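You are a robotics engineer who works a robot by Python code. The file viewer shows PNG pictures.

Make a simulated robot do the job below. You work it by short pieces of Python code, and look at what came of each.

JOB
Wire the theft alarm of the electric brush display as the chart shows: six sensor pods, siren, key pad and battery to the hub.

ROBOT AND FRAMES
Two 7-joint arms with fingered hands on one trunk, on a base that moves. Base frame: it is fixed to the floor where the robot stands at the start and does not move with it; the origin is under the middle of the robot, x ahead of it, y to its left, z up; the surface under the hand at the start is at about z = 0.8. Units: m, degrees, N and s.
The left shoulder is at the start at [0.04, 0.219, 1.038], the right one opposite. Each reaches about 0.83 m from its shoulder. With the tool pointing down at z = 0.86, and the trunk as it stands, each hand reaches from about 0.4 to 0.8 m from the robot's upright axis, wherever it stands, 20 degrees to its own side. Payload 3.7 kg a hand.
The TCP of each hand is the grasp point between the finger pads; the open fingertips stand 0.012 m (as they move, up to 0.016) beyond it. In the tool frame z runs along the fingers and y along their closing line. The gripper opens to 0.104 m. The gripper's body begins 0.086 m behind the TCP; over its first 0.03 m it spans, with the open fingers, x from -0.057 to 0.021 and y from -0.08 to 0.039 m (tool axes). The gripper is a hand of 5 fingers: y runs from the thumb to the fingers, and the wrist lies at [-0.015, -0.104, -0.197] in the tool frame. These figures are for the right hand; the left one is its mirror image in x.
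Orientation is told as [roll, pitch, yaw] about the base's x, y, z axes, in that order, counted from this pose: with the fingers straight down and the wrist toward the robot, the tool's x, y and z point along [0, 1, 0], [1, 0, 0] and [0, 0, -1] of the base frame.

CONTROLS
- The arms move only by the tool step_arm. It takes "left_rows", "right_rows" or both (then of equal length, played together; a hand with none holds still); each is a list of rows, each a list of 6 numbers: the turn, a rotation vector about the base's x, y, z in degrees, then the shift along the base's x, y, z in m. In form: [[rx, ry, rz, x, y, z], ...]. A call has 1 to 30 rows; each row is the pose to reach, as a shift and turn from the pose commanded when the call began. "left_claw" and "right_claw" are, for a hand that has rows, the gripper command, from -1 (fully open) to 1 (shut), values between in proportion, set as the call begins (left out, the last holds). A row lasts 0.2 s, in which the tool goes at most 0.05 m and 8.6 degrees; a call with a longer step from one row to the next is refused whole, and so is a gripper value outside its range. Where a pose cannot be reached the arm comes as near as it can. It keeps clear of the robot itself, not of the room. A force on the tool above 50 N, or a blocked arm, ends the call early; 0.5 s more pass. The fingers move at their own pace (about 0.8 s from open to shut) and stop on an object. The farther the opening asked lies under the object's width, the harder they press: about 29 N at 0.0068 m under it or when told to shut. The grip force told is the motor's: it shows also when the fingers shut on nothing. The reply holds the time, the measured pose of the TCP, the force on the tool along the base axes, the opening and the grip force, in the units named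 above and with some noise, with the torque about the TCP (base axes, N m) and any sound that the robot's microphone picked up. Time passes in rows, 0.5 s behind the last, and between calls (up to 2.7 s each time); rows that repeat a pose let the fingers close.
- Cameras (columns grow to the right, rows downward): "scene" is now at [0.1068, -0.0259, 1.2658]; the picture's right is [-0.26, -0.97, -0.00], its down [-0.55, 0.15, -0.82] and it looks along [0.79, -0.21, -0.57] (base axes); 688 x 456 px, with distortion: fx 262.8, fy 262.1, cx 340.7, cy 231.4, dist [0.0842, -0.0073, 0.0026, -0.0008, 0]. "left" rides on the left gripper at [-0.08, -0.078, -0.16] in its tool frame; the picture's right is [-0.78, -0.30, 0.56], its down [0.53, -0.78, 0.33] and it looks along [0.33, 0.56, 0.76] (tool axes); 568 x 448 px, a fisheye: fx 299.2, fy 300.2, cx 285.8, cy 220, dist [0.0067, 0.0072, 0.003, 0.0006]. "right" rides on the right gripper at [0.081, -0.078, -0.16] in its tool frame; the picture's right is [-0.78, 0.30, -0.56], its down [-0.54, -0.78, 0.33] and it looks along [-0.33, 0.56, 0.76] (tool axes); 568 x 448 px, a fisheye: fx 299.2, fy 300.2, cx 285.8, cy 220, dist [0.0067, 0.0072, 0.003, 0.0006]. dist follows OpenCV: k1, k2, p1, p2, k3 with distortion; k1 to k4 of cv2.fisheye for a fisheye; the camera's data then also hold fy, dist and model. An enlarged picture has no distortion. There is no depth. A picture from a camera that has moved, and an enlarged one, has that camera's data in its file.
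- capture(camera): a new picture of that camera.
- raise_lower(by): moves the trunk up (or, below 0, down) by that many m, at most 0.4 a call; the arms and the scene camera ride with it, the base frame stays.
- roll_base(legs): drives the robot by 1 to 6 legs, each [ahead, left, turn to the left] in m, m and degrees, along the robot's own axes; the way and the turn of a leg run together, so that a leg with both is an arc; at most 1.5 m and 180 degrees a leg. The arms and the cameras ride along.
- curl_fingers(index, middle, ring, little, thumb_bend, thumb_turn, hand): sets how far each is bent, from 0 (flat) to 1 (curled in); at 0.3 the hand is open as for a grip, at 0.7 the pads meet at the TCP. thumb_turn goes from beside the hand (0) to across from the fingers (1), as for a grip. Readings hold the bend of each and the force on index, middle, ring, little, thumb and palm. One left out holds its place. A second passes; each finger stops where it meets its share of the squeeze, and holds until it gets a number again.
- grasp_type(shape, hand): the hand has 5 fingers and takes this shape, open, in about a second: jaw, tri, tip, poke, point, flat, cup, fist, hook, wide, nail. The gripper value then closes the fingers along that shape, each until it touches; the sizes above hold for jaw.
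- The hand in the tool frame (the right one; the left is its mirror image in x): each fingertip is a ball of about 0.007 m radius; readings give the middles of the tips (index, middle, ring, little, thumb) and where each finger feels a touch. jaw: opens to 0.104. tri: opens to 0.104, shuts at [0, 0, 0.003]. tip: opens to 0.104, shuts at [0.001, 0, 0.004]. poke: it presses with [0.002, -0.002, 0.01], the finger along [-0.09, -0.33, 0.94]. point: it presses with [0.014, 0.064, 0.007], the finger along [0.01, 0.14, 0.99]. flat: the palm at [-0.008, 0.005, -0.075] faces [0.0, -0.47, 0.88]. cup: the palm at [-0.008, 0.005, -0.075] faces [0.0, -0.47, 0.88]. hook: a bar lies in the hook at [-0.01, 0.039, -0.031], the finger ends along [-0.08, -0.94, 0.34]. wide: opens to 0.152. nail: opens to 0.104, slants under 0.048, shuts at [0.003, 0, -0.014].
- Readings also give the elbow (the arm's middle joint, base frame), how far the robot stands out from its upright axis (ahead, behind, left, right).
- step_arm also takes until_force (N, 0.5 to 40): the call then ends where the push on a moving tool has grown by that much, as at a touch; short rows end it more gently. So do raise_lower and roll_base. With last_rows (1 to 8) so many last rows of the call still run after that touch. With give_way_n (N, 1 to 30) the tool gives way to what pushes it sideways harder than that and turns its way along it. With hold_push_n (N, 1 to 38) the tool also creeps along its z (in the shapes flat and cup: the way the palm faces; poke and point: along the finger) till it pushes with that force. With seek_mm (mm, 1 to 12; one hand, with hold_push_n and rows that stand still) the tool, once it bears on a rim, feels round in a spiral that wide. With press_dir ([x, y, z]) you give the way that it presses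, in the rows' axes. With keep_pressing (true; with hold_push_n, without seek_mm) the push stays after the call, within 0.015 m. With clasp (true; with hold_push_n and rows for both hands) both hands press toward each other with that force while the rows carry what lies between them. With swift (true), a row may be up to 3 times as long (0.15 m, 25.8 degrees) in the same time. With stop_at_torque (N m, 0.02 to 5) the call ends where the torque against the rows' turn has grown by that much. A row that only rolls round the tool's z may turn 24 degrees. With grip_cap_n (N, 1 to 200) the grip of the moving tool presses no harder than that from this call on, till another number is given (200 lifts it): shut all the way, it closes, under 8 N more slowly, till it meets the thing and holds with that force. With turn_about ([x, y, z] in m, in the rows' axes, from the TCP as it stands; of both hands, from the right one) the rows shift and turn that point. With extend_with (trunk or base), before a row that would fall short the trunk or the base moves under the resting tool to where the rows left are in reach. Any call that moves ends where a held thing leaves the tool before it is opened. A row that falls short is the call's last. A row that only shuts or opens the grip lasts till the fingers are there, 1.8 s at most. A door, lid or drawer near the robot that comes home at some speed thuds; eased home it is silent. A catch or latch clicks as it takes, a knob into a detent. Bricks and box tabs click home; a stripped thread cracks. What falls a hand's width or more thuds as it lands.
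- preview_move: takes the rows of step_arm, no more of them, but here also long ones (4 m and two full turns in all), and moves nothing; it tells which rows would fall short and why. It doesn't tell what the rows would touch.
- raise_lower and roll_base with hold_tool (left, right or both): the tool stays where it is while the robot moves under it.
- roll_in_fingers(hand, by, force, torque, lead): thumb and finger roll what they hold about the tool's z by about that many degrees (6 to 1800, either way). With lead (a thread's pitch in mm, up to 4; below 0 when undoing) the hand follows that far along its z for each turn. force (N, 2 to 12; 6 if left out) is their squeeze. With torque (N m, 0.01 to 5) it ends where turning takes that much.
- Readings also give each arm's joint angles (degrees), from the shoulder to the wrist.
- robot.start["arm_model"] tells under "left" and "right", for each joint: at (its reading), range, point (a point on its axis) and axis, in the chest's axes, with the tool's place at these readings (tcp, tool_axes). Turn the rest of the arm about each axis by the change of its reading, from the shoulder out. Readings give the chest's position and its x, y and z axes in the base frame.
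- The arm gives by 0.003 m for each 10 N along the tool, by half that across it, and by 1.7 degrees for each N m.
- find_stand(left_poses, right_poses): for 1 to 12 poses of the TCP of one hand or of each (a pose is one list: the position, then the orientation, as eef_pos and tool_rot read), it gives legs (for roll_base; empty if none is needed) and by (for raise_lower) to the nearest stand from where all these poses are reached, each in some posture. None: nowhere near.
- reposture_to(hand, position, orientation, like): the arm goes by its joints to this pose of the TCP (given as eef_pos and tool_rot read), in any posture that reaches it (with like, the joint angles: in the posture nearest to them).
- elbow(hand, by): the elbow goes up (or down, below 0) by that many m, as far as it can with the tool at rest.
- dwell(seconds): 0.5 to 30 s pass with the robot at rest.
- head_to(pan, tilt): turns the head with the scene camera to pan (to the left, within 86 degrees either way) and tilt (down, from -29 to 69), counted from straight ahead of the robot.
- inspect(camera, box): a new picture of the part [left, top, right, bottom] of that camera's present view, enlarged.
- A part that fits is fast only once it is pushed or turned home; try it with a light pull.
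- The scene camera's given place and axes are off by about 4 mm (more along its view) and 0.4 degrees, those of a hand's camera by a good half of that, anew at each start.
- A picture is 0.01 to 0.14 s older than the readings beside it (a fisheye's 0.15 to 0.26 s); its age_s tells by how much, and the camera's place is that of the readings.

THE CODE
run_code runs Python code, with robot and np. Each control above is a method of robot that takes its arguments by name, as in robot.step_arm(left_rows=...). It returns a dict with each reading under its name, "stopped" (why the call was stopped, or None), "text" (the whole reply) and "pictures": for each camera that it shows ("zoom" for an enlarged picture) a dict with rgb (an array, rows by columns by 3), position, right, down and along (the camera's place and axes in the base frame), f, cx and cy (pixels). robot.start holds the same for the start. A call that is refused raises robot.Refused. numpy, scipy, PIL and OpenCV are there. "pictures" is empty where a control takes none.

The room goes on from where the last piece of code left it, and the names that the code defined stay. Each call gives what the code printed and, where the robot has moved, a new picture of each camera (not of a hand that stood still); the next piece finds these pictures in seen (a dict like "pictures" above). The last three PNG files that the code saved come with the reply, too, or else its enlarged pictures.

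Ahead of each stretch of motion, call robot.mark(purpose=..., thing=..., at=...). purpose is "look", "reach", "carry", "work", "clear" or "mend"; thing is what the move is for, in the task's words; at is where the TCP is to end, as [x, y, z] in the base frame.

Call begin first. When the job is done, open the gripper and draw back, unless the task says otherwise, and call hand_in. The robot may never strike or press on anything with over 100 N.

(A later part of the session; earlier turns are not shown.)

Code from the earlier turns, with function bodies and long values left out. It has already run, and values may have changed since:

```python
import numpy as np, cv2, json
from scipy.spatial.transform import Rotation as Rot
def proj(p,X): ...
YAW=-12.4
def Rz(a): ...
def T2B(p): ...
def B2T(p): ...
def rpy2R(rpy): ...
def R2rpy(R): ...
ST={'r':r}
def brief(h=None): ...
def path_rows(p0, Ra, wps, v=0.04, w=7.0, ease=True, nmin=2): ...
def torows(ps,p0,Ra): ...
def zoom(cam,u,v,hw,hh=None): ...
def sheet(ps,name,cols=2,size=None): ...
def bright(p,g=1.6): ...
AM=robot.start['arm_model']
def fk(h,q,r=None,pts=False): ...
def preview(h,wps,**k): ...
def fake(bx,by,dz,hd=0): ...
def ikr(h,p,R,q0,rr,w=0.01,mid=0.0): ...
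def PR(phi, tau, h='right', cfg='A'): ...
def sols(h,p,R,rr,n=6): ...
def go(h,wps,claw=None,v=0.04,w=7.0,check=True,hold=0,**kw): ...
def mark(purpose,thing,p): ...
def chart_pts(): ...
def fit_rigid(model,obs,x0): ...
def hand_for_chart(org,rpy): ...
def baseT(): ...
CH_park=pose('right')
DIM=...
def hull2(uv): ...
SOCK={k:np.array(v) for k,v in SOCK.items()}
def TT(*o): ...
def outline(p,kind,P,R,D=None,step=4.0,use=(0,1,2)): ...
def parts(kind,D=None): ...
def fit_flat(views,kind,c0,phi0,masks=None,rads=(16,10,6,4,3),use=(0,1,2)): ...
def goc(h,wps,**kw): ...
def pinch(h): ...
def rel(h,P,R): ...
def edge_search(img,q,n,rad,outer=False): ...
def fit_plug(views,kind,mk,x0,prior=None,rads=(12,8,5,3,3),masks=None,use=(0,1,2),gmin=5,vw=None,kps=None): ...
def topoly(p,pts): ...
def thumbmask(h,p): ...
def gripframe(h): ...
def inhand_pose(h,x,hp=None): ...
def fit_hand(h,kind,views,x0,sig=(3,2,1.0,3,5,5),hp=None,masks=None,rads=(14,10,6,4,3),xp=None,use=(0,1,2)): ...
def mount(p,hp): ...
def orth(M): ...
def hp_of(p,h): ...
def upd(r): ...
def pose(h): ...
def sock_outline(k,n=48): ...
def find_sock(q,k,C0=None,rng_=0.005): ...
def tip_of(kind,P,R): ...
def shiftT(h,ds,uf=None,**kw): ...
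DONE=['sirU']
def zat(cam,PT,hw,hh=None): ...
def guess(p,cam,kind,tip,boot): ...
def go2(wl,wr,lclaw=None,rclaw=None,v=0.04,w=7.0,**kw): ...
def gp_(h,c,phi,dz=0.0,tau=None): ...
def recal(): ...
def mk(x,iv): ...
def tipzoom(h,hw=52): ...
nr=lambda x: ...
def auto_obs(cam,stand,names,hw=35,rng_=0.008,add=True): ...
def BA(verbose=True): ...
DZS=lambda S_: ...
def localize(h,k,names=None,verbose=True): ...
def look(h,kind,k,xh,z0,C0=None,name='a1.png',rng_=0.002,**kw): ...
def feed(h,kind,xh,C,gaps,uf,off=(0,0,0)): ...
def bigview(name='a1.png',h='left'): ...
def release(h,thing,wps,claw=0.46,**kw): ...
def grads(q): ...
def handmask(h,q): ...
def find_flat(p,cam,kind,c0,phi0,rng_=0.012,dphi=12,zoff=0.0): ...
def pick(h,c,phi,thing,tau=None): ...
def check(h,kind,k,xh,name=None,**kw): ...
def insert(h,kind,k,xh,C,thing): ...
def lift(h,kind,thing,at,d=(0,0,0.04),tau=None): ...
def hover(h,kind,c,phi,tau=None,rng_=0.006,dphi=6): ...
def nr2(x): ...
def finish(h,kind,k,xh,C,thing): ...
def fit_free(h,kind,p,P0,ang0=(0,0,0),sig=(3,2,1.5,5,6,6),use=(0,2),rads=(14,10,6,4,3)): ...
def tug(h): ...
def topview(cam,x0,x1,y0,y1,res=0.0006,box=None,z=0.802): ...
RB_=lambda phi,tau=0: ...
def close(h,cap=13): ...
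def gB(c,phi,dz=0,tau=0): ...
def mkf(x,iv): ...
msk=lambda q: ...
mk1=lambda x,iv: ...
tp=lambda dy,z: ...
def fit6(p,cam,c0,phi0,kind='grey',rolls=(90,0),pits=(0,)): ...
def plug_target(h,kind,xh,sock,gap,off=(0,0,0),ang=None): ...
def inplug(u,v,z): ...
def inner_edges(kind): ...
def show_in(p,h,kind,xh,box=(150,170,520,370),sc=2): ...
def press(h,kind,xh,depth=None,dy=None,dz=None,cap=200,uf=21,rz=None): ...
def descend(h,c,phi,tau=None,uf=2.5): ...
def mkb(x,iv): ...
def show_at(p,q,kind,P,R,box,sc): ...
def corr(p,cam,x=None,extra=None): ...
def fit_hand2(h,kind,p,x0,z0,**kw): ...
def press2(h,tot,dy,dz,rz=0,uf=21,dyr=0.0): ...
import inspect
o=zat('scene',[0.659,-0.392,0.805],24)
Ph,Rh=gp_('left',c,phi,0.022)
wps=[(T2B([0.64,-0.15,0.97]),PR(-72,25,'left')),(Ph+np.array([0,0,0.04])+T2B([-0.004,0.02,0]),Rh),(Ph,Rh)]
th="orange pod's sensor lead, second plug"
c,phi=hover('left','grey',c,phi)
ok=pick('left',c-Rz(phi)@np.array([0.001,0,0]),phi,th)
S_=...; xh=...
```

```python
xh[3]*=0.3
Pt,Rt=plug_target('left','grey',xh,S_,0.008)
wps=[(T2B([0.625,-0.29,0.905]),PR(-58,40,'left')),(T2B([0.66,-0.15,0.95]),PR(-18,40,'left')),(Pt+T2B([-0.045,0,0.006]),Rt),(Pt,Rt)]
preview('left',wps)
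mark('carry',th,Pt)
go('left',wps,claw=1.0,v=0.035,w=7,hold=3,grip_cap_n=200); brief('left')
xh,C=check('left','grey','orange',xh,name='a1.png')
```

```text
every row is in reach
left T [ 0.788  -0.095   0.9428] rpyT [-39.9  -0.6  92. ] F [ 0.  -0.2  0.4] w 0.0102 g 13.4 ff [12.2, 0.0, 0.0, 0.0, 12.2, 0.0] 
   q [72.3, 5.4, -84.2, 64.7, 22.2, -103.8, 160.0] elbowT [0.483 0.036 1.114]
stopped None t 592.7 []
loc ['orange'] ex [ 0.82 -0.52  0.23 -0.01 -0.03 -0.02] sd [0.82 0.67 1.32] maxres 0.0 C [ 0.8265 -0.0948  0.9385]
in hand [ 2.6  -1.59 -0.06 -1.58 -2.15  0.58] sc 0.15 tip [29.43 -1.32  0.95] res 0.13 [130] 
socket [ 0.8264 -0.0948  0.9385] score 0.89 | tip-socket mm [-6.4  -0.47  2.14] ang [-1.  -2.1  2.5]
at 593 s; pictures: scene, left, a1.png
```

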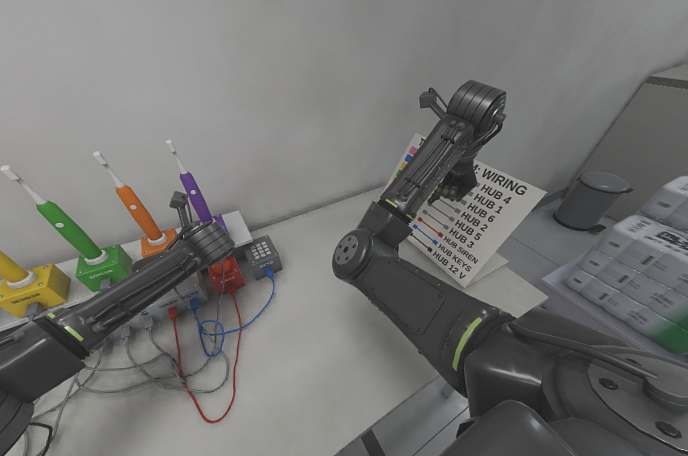

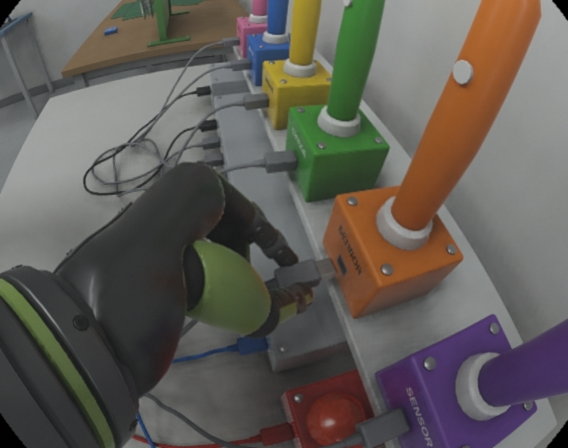

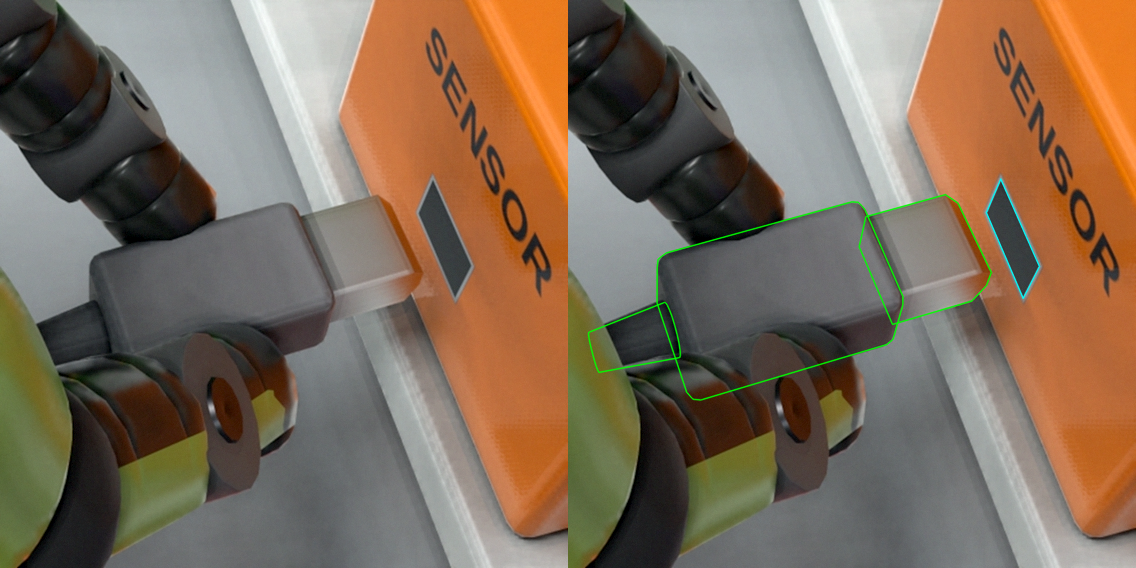

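```python
print(AM['left']['range'])
preview('left',[plug_target('left','grey',xh,C,g_) for g_ in (0.004,0,-0.006,-0.012,-0.02)])
mark('work',th,plug_target('left','grey',xh,C,-DIM['grey']['tl'])[0])
feed('left','grey',xh,C,[0.005,0.003,0.003],5)
xh,C=check('left','grey','orange',xh,name='a1.png')
```

```text
[[-66.0, 170.0], [-23.0, 147.0], [-147.0, 147.0], [2.0, 144.0], [-164.0, 164.0], [-115.0, 115.0], [-172.0, 172.0]]
every row is in reach
left T [ 0.7904 -0.0926  0.9426] rpyT [-37.8  -1.8  89.1] F [-0.1  0.3 -0.6] w 0.0102 g 13.0 ff [12.1, 0.0, 0.0, 0.0, 12.1, 0.1] 
   q [72.7, 6.1, -84.6, 64.8, 22.9, -102.5, 156.4] elbowT [0.484 0.043 1.112]
stopped None t 593.5 []
heard None
loc ['orange'] ex [ 0.01 -0.75 -0.25 -0.03  0.   -0.01] sd [0.79 0.68 1.32] maxres 0.0 C [ 0.8273 -0.0944  0.939 ]
in hand [ 2.59 -1.45 -0.09 -1.95 -2.38  0.43] sc 0.33 tip [29.41 -1.25  1.02] res 0.13 [133] 
socket [ 0.8273 -0.0943  0.939 ] score 0.88 | tip-socket mm [-5.06  0.05  0.26] ang [-0.1 -0.2 -0.4]
at 594 s; pictures: scene, left, a1.png
```

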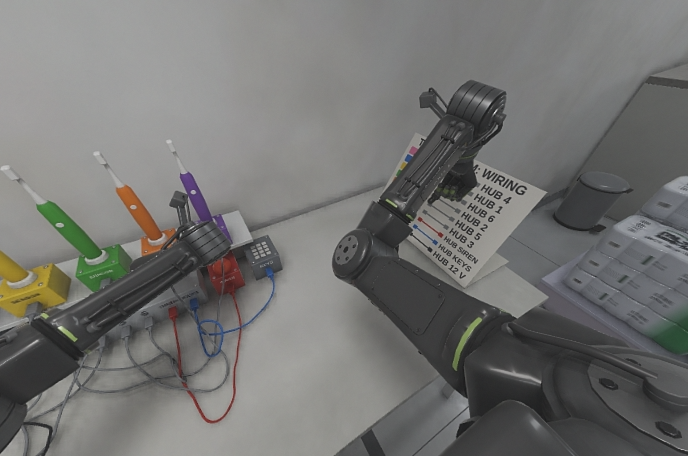

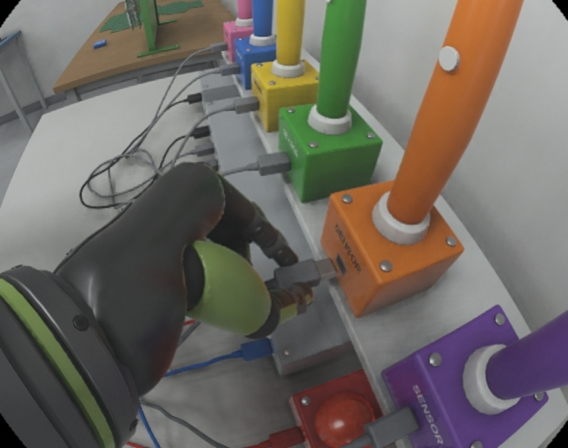

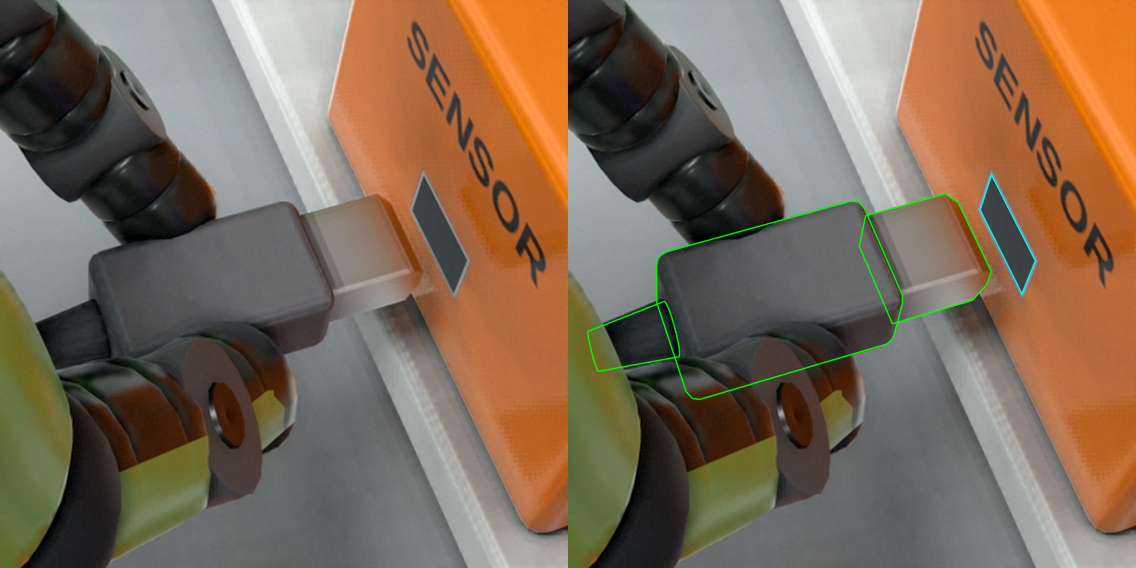

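```python
ok=finish('left','grey','orange',xh,C,th)
sheet(finish.ims,'a1.png')
```

```text
left T [ 0.7998 -0.0926  0.9421] rpyT [-37.6  -1.5  89.7] F [-0.4  0.   0.8] w 0.0094 g 24.9 ff [23.9, 0.0, 0.0, 0.0, 23.4, 0.0] 
   q [72.9, 4.6, -84.0, 60.9, 22.9, -100.8, 155.4] elbowT [0.489 0.033 1.119]
stopped stopped in row 7 (left hand): the force on the tool changed by as much as was asked; the commanded pose now lies on the row's line, as far along as the tool got t 595.8 []
heard None
loc [] ex [0. 0. 0. 0. 0. 0.] sd [1.5 1.5 1.5] maxres None C [ 0.8275 -0.0952  0.9387]
in hand [ 2.37 -1.    0.13 -1.57 -1.87 -0.77] sc 0.34 tip [29.2  -1.36  1.  ] res 0.16 [58] 
socket [ 0.8272 -0.0952  0.9387] score 0.27 | tip-socket mm [ 4.22  1.2  -0.06] ang [-0.1  0.5 -1.1]
press 0.0156 -0.0015 -0.0001 2.3
left T [ 0.8108 -0.0962  0.9428] rpyT [-37.1  -1.7  92.5] F [-10.8   2.3   1.9] w 0.0089 g 29.3 ff [29.3, 0.0, 0.1, 0.0, 27.1, 0.1] 
   q [73.5, 0.1, -83.2, 51.5, 22.8, -99.0, 154.1] elbowT [0.485 0.007 1.12 ]
stopped None t 597.9 ['heard: snap']
left T [ 0.8097 -0.0953  0.9406] rpyT [-37.7  -1.6  92.2] F [ 4.5  1.7 -1. ] w 0.0089 g 29.5 ff [27.7, 0.1, 0.0, 0.0, 25.9, 0.0] 
   q [73.2, 1.3, -83.1, 54.6, 22.4, -100.3, 155.1] elbowT [0.484 0.012 1.118]
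stopped None t 598.8 []
pull [ 3.6687  1.6155 -0.3   ]
OK True
at 599 s; pictures: scene, left, a1.png
```

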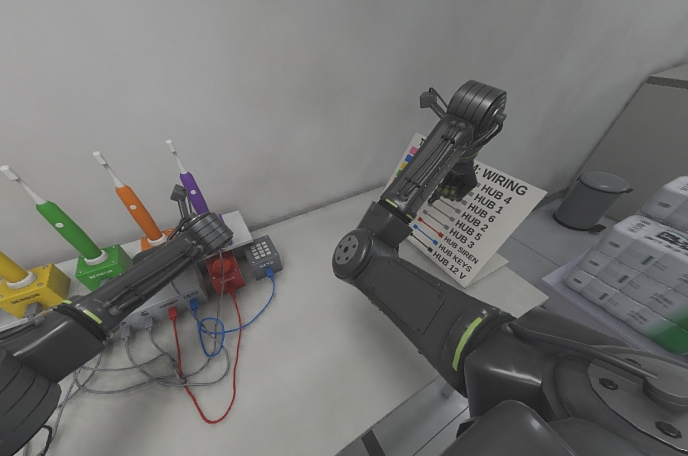

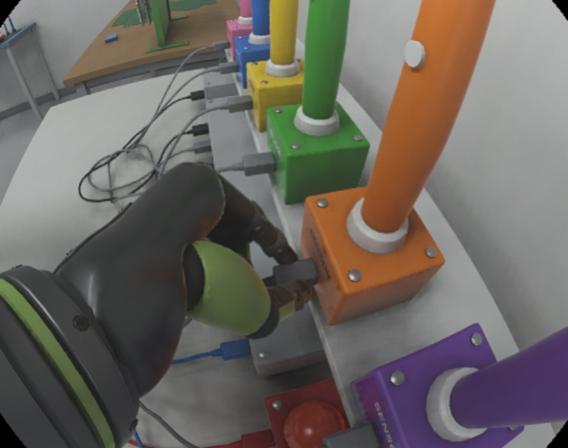

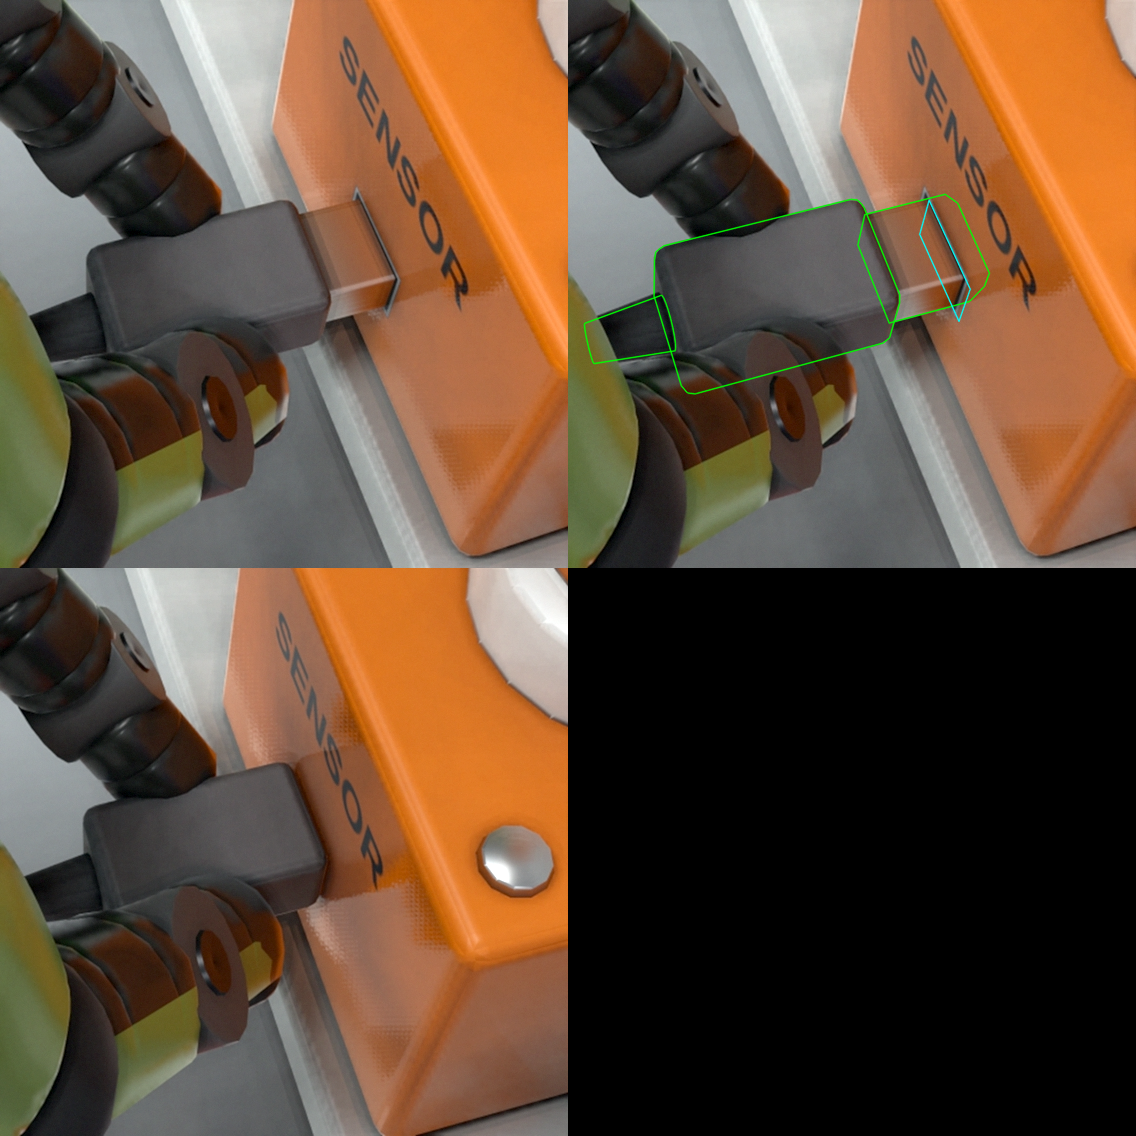

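```python
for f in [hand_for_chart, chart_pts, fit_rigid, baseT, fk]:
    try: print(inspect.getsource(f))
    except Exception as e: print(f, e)
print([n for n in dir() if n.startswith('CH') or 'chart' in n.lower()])
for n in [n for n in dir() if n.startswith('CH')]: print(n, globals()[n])
print(baseT(), DONE, len(DONE))
print(AM['right'].keys()); print(AM['right'])
print({k:v for k,v in ST['r'].items() if k not in('pictures','text')})
```

```text
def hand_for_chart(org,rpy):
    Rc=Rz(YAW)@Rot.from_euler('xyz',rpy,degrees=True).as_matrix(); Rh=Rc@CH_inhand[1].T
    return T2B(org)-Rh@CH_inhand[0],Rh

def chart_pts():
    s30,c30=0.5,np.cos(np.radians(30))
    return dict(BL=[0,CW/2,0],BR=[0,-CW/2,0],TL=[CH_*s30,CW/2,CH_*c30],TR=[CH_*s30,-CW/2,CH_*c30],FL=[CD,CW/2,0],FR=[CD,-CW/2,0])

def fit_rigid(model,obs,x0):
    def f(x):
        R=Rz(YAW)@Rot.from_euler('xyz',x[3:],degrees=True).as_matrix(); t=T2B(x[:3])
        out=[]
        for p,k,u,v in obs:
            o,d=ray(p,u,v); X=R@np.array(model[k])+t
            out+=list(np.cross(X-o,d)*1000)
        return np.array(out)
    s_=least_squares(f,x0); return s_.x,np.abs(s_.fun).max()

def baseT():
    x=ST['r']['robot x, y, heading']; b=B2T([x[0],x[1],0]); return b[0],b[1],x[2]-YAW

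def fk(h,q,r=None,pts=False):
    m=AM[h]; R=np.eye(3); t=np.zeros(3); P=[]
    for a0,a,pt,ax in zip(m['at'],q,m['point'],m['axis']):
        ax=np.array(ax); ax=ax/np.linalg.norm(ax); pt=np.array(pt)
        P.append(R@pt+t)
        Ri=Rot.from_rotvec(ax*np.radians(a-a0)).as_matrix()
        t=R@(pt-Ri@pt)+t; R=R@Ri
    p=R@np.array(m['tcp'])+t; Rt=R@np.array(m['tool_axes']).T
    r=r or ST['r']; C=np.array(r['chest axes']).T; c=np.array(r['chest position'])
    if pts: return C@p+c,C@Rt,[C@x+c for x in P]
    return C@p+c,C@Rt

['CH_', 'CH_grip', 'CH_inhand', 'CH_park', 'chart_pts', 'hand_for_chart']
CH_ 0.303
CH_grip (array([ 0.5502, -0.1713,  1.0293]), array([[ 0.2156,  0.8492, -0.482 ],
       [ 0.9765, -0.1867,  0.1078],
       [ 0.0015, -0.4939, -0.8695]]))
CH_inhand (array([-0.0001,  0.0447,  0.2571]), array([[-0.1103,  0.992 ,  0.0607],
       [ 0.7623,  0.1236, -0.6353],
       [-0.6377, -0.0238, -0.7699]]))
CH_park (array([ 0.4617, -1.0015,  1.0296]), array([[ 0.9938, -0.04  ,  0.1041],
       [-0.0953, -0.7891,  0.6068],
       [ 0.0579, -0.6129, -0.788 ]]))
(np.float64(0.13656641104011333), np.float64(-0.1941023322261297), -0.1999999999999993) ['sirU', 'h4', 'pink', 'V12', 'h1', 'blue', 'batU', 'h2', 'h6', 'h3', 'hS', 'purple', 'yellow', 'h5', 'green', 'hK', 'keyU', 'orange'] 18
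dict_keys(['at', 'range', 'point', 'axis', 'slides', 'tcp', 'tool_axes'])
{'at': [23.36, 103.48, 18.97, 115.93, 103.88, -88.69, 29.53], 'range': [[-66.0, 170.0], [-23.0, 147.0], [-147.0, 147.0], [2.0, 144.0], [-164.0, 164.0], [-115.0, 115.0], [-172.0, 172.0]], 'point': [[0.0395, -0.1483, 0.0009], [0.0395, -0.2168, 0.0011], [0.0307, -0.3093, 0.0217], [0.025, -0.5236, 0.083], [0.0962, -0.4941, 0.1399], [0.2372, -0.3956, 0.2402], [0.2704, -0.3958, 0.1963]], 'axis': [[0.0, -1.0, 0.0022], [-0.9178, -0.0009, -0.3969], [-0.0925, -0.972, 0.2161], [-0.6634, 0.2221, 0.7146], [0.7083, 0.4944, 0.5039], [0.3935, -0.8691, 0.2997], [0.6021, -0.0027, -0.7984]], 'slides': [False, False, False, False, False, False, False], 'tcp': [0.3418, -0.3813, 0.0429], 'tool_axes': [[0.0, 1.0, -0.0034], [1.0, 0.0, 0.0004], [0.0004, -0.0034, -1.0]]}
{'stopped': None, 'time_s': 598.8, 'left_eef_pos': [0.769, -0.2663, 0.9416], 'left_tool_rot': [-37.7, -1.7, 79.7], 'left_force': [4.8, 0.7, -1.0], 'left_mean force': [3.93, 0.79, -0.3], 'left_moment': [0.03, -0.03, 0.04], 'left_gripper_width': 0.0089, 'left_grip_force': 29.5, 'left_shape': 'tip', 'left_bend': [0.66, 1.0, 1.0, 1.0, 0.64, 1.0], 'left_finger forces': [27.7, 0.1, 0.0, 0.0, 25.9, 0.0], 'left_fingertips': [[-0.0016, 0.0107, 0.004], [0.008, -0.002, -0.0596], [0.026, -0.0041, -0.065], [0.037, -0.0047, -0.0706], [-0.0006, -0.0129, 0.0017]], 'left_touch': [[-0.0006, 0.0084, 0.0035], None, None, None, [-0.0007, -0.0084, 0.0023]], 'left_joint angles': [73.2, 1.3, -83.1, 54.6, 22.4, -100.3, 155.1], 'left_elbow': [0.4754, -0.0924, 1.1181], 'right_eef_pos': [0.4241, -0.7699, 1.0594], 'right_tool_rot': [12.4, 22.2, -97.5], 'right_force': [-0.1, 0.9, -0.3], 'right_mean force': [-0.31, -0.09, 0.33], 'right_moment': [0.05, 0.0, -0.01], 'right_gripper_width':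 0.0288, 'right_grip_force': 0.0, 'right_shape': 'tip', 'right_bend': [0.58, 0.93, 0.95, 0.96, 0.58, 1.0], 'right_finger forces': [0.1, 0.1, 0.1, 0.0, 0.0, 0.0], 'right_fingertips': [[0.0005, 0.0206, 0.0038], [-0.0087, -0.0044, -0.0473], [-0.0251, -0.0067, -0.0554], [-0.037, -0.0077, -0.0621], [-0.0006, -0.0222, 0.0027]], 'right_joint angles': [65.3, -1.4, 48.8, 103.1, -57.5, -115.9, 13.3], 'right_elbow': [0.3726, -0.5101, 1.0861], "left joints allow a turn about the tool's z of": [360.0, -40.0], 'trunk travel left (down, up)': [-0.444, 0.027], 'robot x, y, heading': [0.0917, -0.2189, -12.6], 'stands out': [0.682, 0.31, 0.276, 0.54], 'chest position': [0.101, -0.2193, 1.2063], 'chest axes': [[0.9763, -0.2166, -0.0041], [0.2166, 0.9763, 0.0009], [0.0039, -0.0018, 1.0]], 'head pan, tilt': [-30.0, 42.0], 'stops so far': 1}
at 599 s; pictures: none, as the robot has not moved
```

```python
p0,Ra=pose('left')
RL=Rz(YAW)@rpy2R([-5,0,45])
wl=[(p0+T2B([-0.010,0,0.018]),Ra),(p0+T2B([-0.035,0,0.045]),Ra),(T2B([0.66,-0.02,1.03]),PR(-10,30,'left')),(T2B([0.50,0.17,1.06]),Rz(YAW)@rpy2R([-12,0,60])),(T2B([0.40,0.28,1.06]),RL)]
preview('left',wl)
print(sols('left',*wl[-1],ST['r']))
q=np.array(ST['r']['left_joint angles'])
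for p_,R_ in path_rows(p0,Ra,wl,v=0.045,w=7.5):
    q,e,mg=ikr('left',p_,R_,q,ST['r'],w=0.02,mid=0.3); P=fk('left',q,pts=True)[2]
print(q,e,mg,B2T(P[3]))
# right arm: stands for picking up and for placing the chart
Rg=Rz(YAW)@rpy2R([0,30,0])
for yb in (-0.194,-0.25,-0.30,-0.33,-0.36,-0.40):
    rr=fake(0.136,yb,0.168)
    a=sols('right',*CH_park,rr); b=sols('right',T2B([0.54,-0.049,1.029]),Rg,rr)
    print(yb,'pick',[(o[0].round(0).tolist(),round(o[1])) for o in a]); print('     place',[(o[0].round(0).tolist(),round(o[1])) for o in b])
```

```text
left hand would fall short: row 5 (row 5: joint 4 at its end (1 is at the shoulder); short by 0.124 m and 14.0 degrees; another posture of the arm reaches the last pose; with extend_with the robot looks for a place from which the rows are in reach)
[(array([ -41.5283,   55.0893,   75.18  ,  142.1036,   61.8884, -103.7751,   54.5537]), np.float64(0.8964173148921191)), (array([  73.8352,  127.4676,  -68.209 ,  142.0731, -109.5996,   67.4001, -109.6685]), np.float64(0.9268564153864816)), (array([ -44.0108,   55.4711,   76.536 ,  142.0818, -117.5874,  102.3856, -124.6883]), np.float64(0.9182414205506007))]
[ 91.235  124.3224 -77.4568 142.0961  68.9358 -78.0843  66.1832] 0.0020789908403188507 0.9038745830426649 [0.0233 0.3023 1.2075]
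-0.194 pick []
     place [([101.0, -7.0, -95.0, 74.0, 95.0, -86.0, 81.0], 15), ([103.0, -8.0, -98.0, 74.0, -82.0, 83.0, -99.0], 14)]
-0.25 pick []
     place [([99.0, -19.0, -92.0, 59.0, 93.0, -88.0, 78.0], 3), ([101.0, -19.0, -96.0, 59.0, -83.0, 86.0, -102.0], 3)]
-0.3 pick []
     place []
-0.33 pick [([87.0, 52.0, -65.0, 29.0, 72.0, -97.0, 59.0], 17), ([95.0, 53.0, -91.0, 29.0, -88.0, 92.0, -120.0], 22)]
     place []
-0.36 pick [([90.0, 16.0, 78.0, 43.0, -77.0, -98.0, 25.0], 16), ([93.0, 57.0, -86.0, 43.0, 88.0, -93.0, 69.0], 21), ([96.0, 57.0, -92.0, 43.0, -88.0, 92.0, -111.0], 22)]
     place []
-0.4 pick [([91.0, 7.0, 83.0, 55.0, -83.0, -96.0, 22.0], 18), ([89.0, 59.0, -78.0, 55.0, 85.0, -95.0, 79.0], 19), ([97.0, 59.0, -94.0, 55.0, -87.0, 91.0, -101.0], 23)]
     place []
at 599 s; pictures: scene
```

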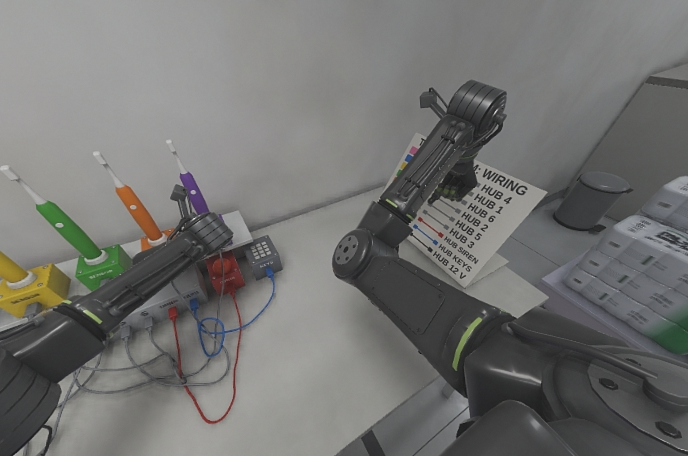

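```python
RL=Rz(YAW)@rpy2R([-12,0,60])
wl=[(p0+T2B([-0.010,0,0.018]),Ra),(p0+T2B([-0.035,0,0.045]),Ra),(T2B([0.66,0.0,1.03]),PR(-10,30,'left')),(T2B([0.52,0.33,1.04]),RL)]
t=robot.preview_move(left_rows=torows(wl,p0,Ra))['text']; print(t.split('\n')[0])
if 'every row is in reach' in t:
    w0=release('left',th,None)
    mark('clear',th,wl[-1][0])
    go('left',w0+wl[2:],v=0.045,w=7.5); brief('left')
    im=topview('scene',0.40,0.82,-0.40,0.15,res=0.0007)
    sheet([bright(release.p),im],'a1.png')
```

```text
every row is in reach
left T [0.5195 0.3279 1.0409] rpyT [-12.4   0.2  60.2] F [-0.   0.5 -0.2] w 0.0278 g 0.0 ff [0.0, 0.1, 0.0, 0.1, 0.0, 0.0] 
   q [84.8, 102.1, -80.2, 120.9, 58.3, -76.5, 86.6] elbowT [0.135 0.34  1.211]
stopped None t 604.6 []
at 605 s; pictures: scene, left, a1.png
```

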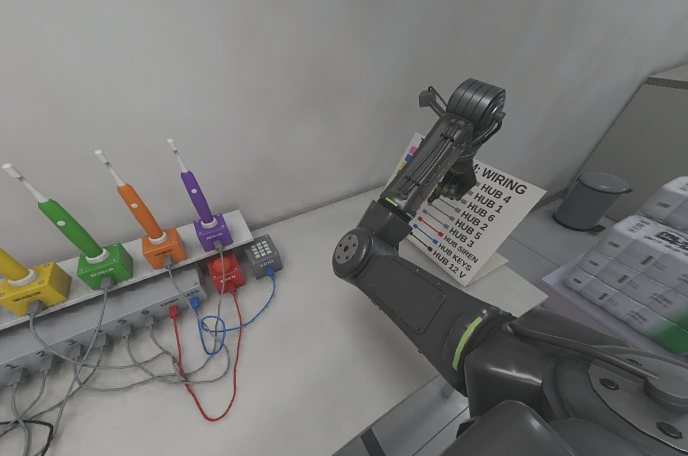

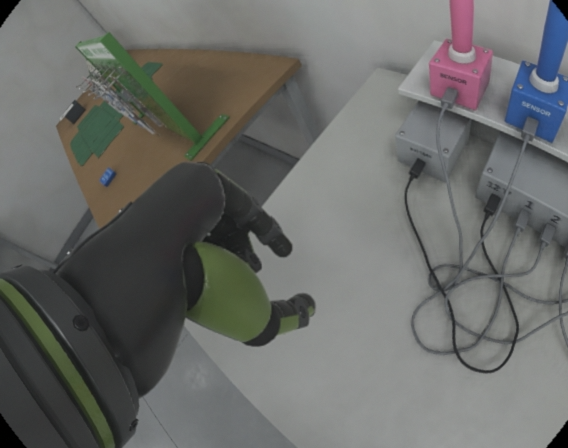

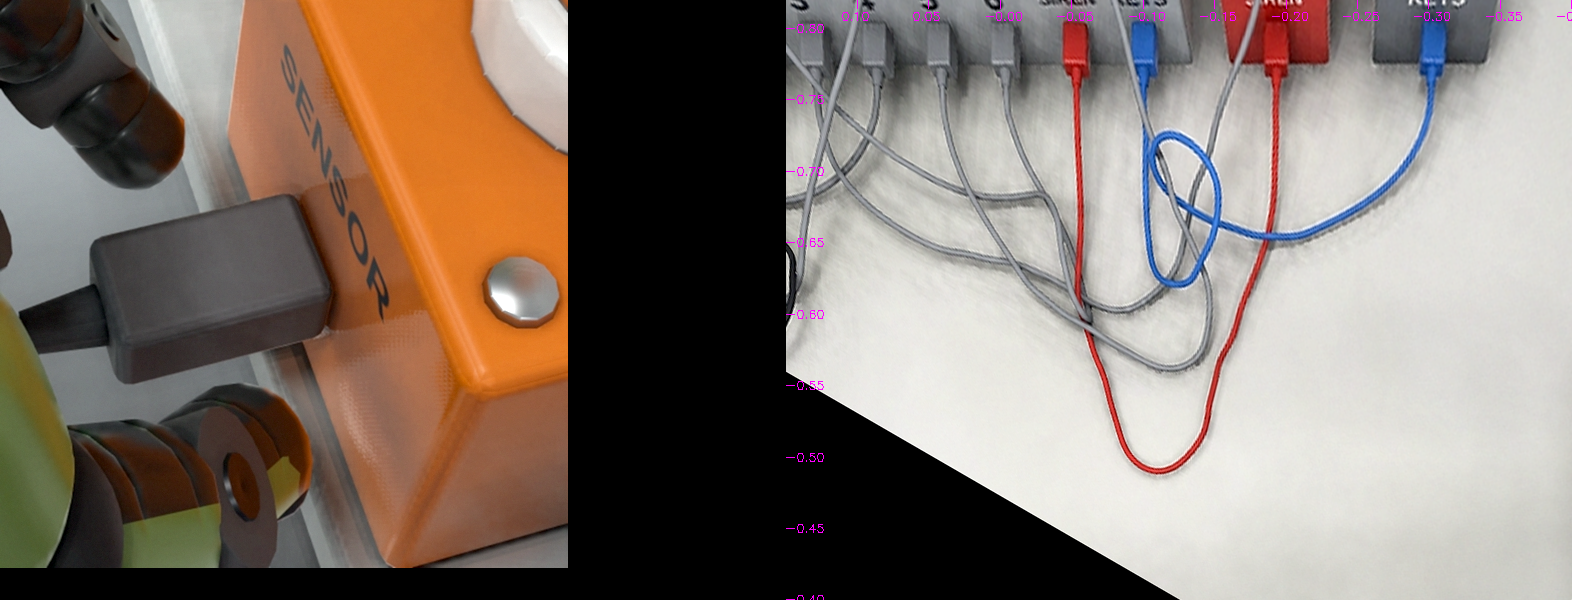

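```python
from PIL import Image
a=robot.inspect(camera='left',box=[380,60,568,400])['pictures']['zoom']
b=robot.inspect(camera='scene',box=[0,220,300,456])['pictures']['zoom']
Image.fromarray(bright(a)).resize((int(a['rgb'].shape[1]*2),int(a['rgb'].shape[0]*2)),Image.LANCZOS).save('a1.png')
Image.fromarray(bright(b)).resize((int(b['rgb'].shape[1]*2),int(b['rgb'].shape[0]*2)),Image.LANCZOS).save('a2.png')
print(a['rgb'].shape,b['rgb'].shape)
im=topview('left',0.48,0.82,0.05,0.45,res=0.0005)
Image.fromarray(im).save('a3.png')
```

```text
(568, 568, 3) (452, 688, 3)
at 605 s; pictures: a1.png, a2.png, a3.png
```

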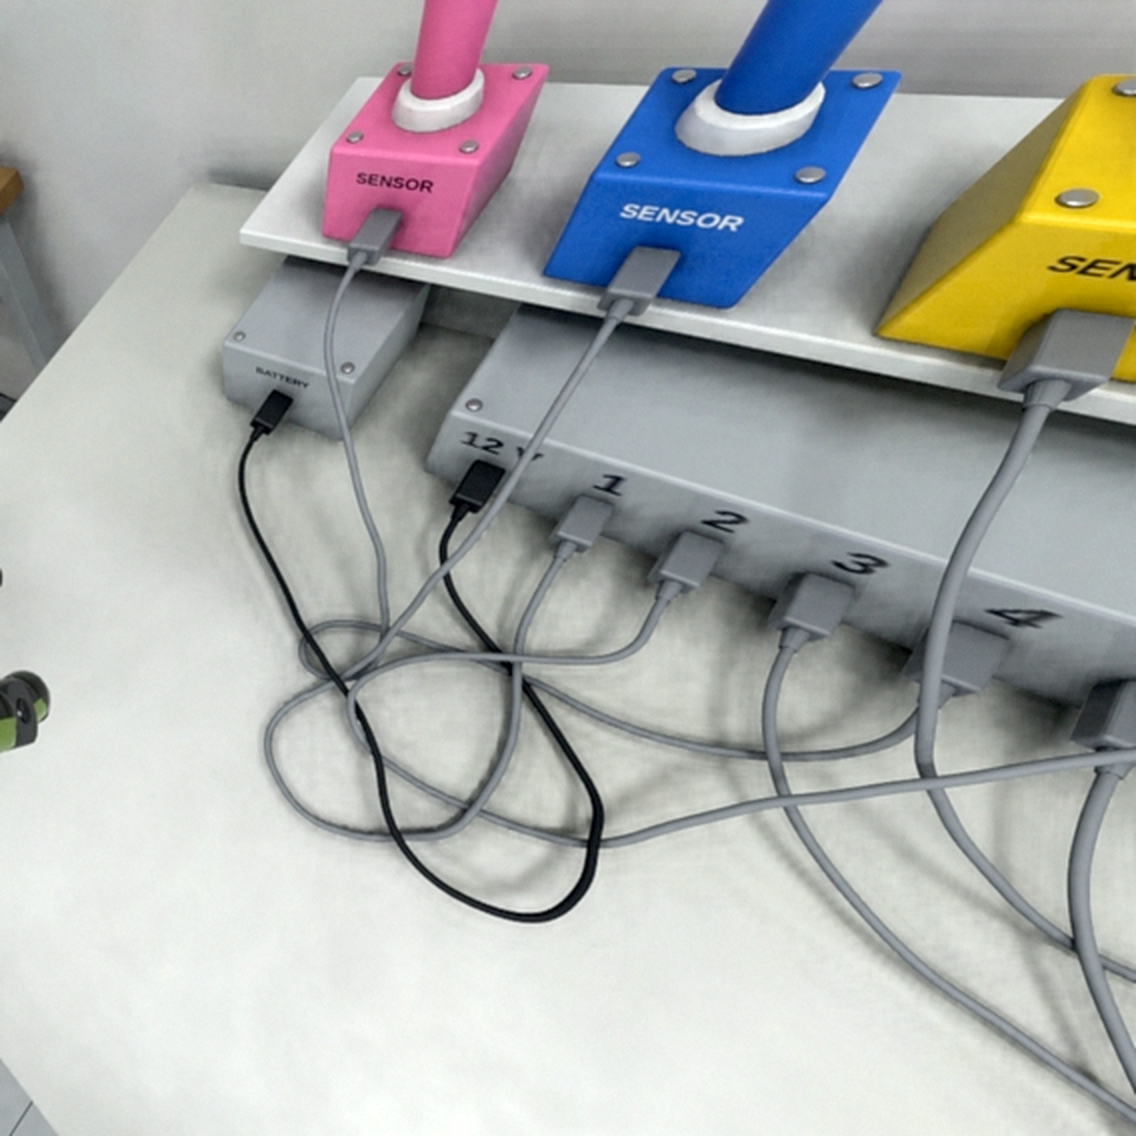

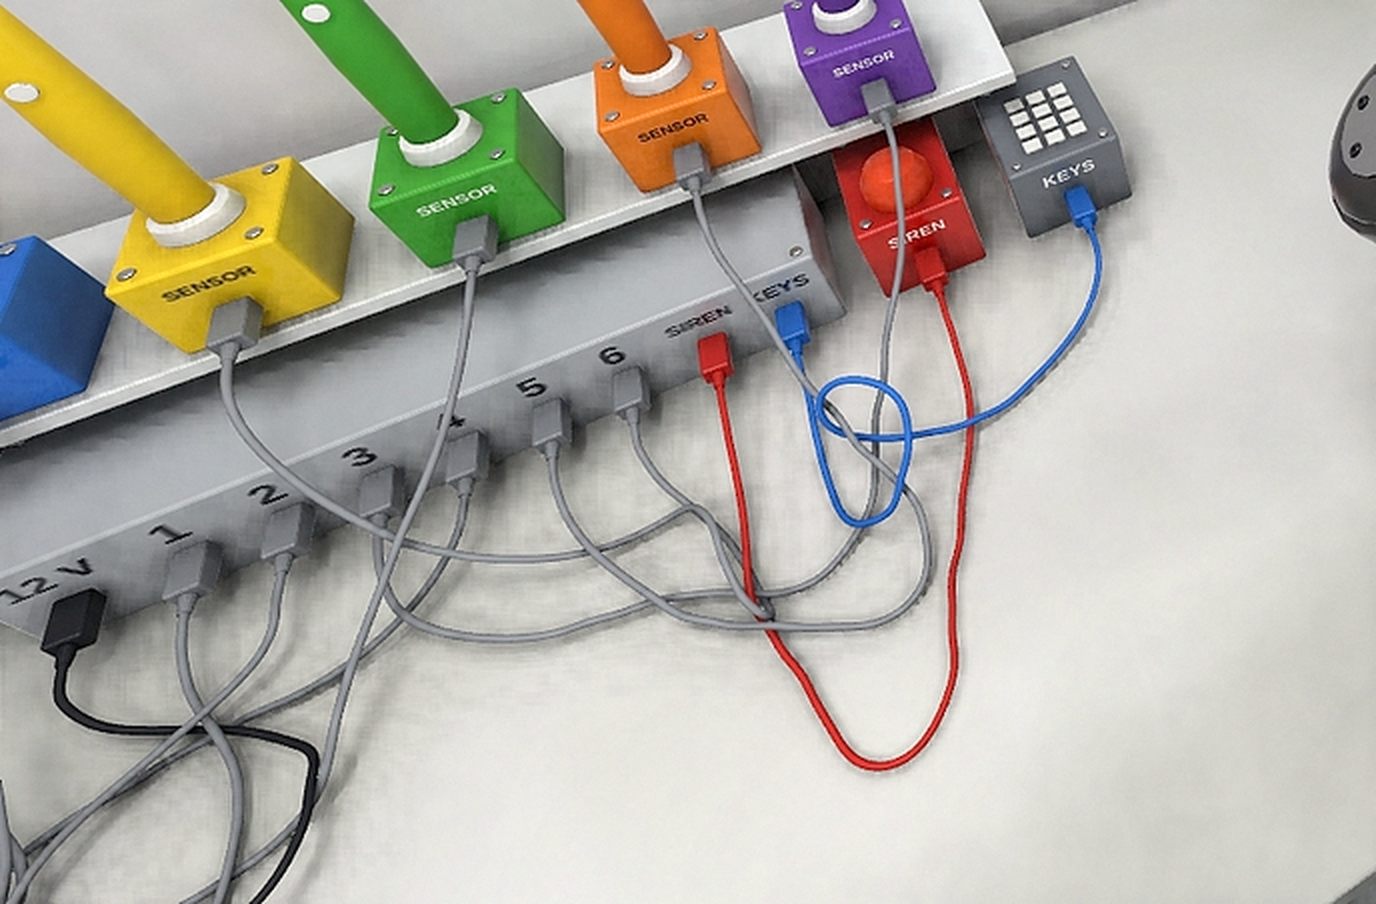

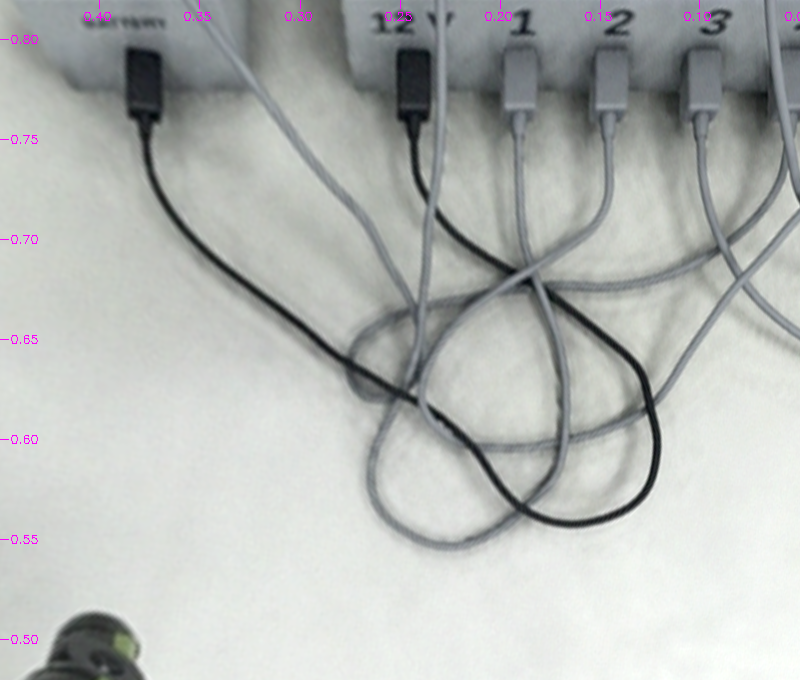

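```python
ps=robot.capture(camera='scene')['pictures']['scene']; qs=corr(ps,'scene')
pr_=robot.capture(camera='right')['pictures']['right']; qr=corr(pr_,'right')
def chart_pose(x): return T2B(x[:3]),Rz(YAW)@Rot.from_euler('xyz',x[3:],degrees=True).as_matrix()
def chart_uv(q,x):
    t,R=chart_pose(x); return {k:proj(q,R@np.array(v)+t) for k,v in chart_pts().items()}
xc=np.array([0.665,-0.76,0.80,0,0,-89.5])
print(chart_uv(qs,xc)); print(chart_uv(qr,xc))
Pg,Rg=hand_for_chart(xc[:3],xc[3:]); print(B2T(Pg),R2rpy(Rz(-YAW)@Rg), B2T(CH_park[0]),R2rpy(Rz(-YAW)@CH_park[1]))
Pp,Rp_=hand_for_chart([0.415,-0.049,0.80],[0,0,0]); print(B2T(Pp),R2rpy(Rz(-YAW)@Rp_))
# raised pose now
p0,Ra=pose('right')
pre=Pg-0.10*Rg[:,2]+np.array([0,0,0.035])
print('pre',B2T(pre))
for yb in (-0.36,-0.40):
    pn=pre-T2B([0.12-0.1366,yb+0.194,0]); print(yb,B2T(pn)); preview('right',[(pn,Rg)])
    print([(o[0].round(0).tolist(),round(o[1])) for o in sols('right',pn,Rg,ST['r'])])
for yb in (-0.12,-0.05,0.03):
  for X_ in (0.29,0.415):
    rr=fake(0.09,yb,0.168); b=sols('right',*hand_for_chart([X_,-0.049,0.80],[0,0,0]),rr); print(yb,X_,[(o[0].round(0).tolist(),round(o[1])) for o in b])
```

```text
{'BL': array([376.5596, 209.0082]), 'BR': array([467.2119, 287.216 ]), 'TL': array([420.1714, 132.3119]), 'TR': array([551.3269, 191.5216]), 'FL': array([414.2834, 194.3974]), 'FR': array([511.8744, 261.2184])}
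{'BL': array([124.2672, 113.2629]), 'BR': array([338.3484, 245.0679]), 'TL': array([169.8395, -79.3187]), 'TR': array([486.2554, 114.7785]), 'FL': array([191.0793,  37.5638]), 'FR': array([381.2469, 155.6694])}
[ 0.6668 -0.8898  1.0264] [  4.5073  39.4402 -80.2877] [ 0.666  -0.879   1.0296] [  4.2  37.8 -80.5]
[ 0.5448 -0.0483  1.0264] [ 4.5073 39.4402  9.2123]
pre [ 0.6698 -0.9536  1.1384]
-0.36 [ 0.6864 -0.7876  1.1384]
right hand would fall short: row 1 (row 1: the arm is stretched; short by 0.038 m and 4.0 degrees; no clear posture reaches the last pose from here; it does with the base 0.071 m ahead and -0.071 to the left; it does with the tool turned by [-22.0, -14.0, -15.0] degrees about the base axes; with extend_with the robot looks for a place from which the rows are in reach)
[]
-0.4 [ 0.6864 -0.7476  1.1384]
right hand would fall short: row 1 (row 1: the arm is stretched; short by 0.018 m and 2.0 degrees; no clear posture reaches the last pose from here; it does with the base 0.1 m ahead and 0.0 to the left; it does with the tool turned by [-1.0, -23.0, -19.0] degrees about the base axes; with extend_with the robot looks for a place from which the rows are in reach)
[]
-0.12 0.29 [([99.0, 8.0, -93.0, 98.0, 101.0, -84.0, 82.0], 30), ([103.0, 8.0, -97.0, 98.0, -75.0, 80.0, -99.0], 30)]
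-0.12 0.415 [([95.0, 2.0, -91.0, 65.0, 99.0, -90.0, 58.0], 24), ([99.0, 1.0, -97.0, 65.0, -75.0, 86.0, -123.0], 23)]
-0.05 0.29 [([102.0, 21.0, -96.0, 108.0, 103.0, -82.0, 79.0], 32), ([104.0, 21.0, -98.0, 108.0, -76.0, 80.0, -101.0], 34)]
-0.05 0.415 [([97.0, 14.0, -94.0, 76.0, 101.0, -88.0, 56.0], 26), ([100.0, 13.0, -98.0, 76.0, -75.0, 85.0, -125.0], 29)]
0.03 0.29 [([102.0, 36.0, -96.0, 116.0, 102.0, -84.0, 73.0], 27), ([103.0, 35.0, -98.0, 116.0, -77.0, 83.0, -108.0], 27)]
0.03 0.415 [([98.0, 26.0, -96.0, 84.0, 102.0, -88.0, 51.0], 26), ([100.0, 26.0, -98.0, 84.0, -76.0, 86.0, -129.0], 28)]
at 605 s; pictures: scene
```

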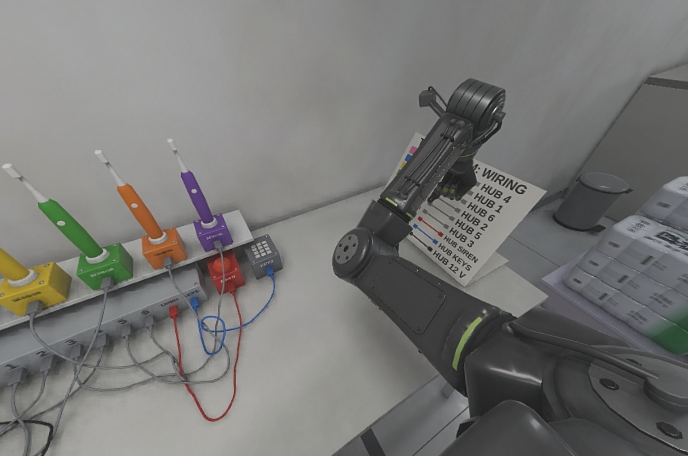

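```python
Z={}; ims=[]
uvs=chart_uv(qs,xc); uvr=chart_uv(qr,xc)
for cam,uv,ks in (('scene',uvs,['TL','TR','BL','BR','FR']),('right',uvr,['BL','TR'])):
    for k in ks:
        u,v=uv[k]; p=zoom(cam,u,v,24,16) if cam=='scene' else zoom(cam,u,v,24); q=corr(p,cam); Z[cam,k]=q
        im=bright(p).copy(); pu=chart_uv(q,xc)[k]; cv2.circle(im,(int(pu[0]),int(pu[1])),4,(255,0,0),1)
        s_=344/im.shape[1] if cam=='scene' else 0.5
        im=cv2.resize(im,None,fx=0.5,fy=0.5,interpolation=cv2.INTER_AREA); can=np.zeros((290,350,3),'uint8'); can[:im.shape[0],:im.shape[1]]=im
        cv2.putText(can,cam+k,(5,15),0,0.5,(255,0,255),1); ims.append(can)
ims.append(np.zeros_like(ims[0]))
Image.fromarray(np.vstack([np.hstack(ims[:4]),np.hstack(ims[4:])])).save('a1.png')
```

```text
at 605 s; pictures: a1.png
```

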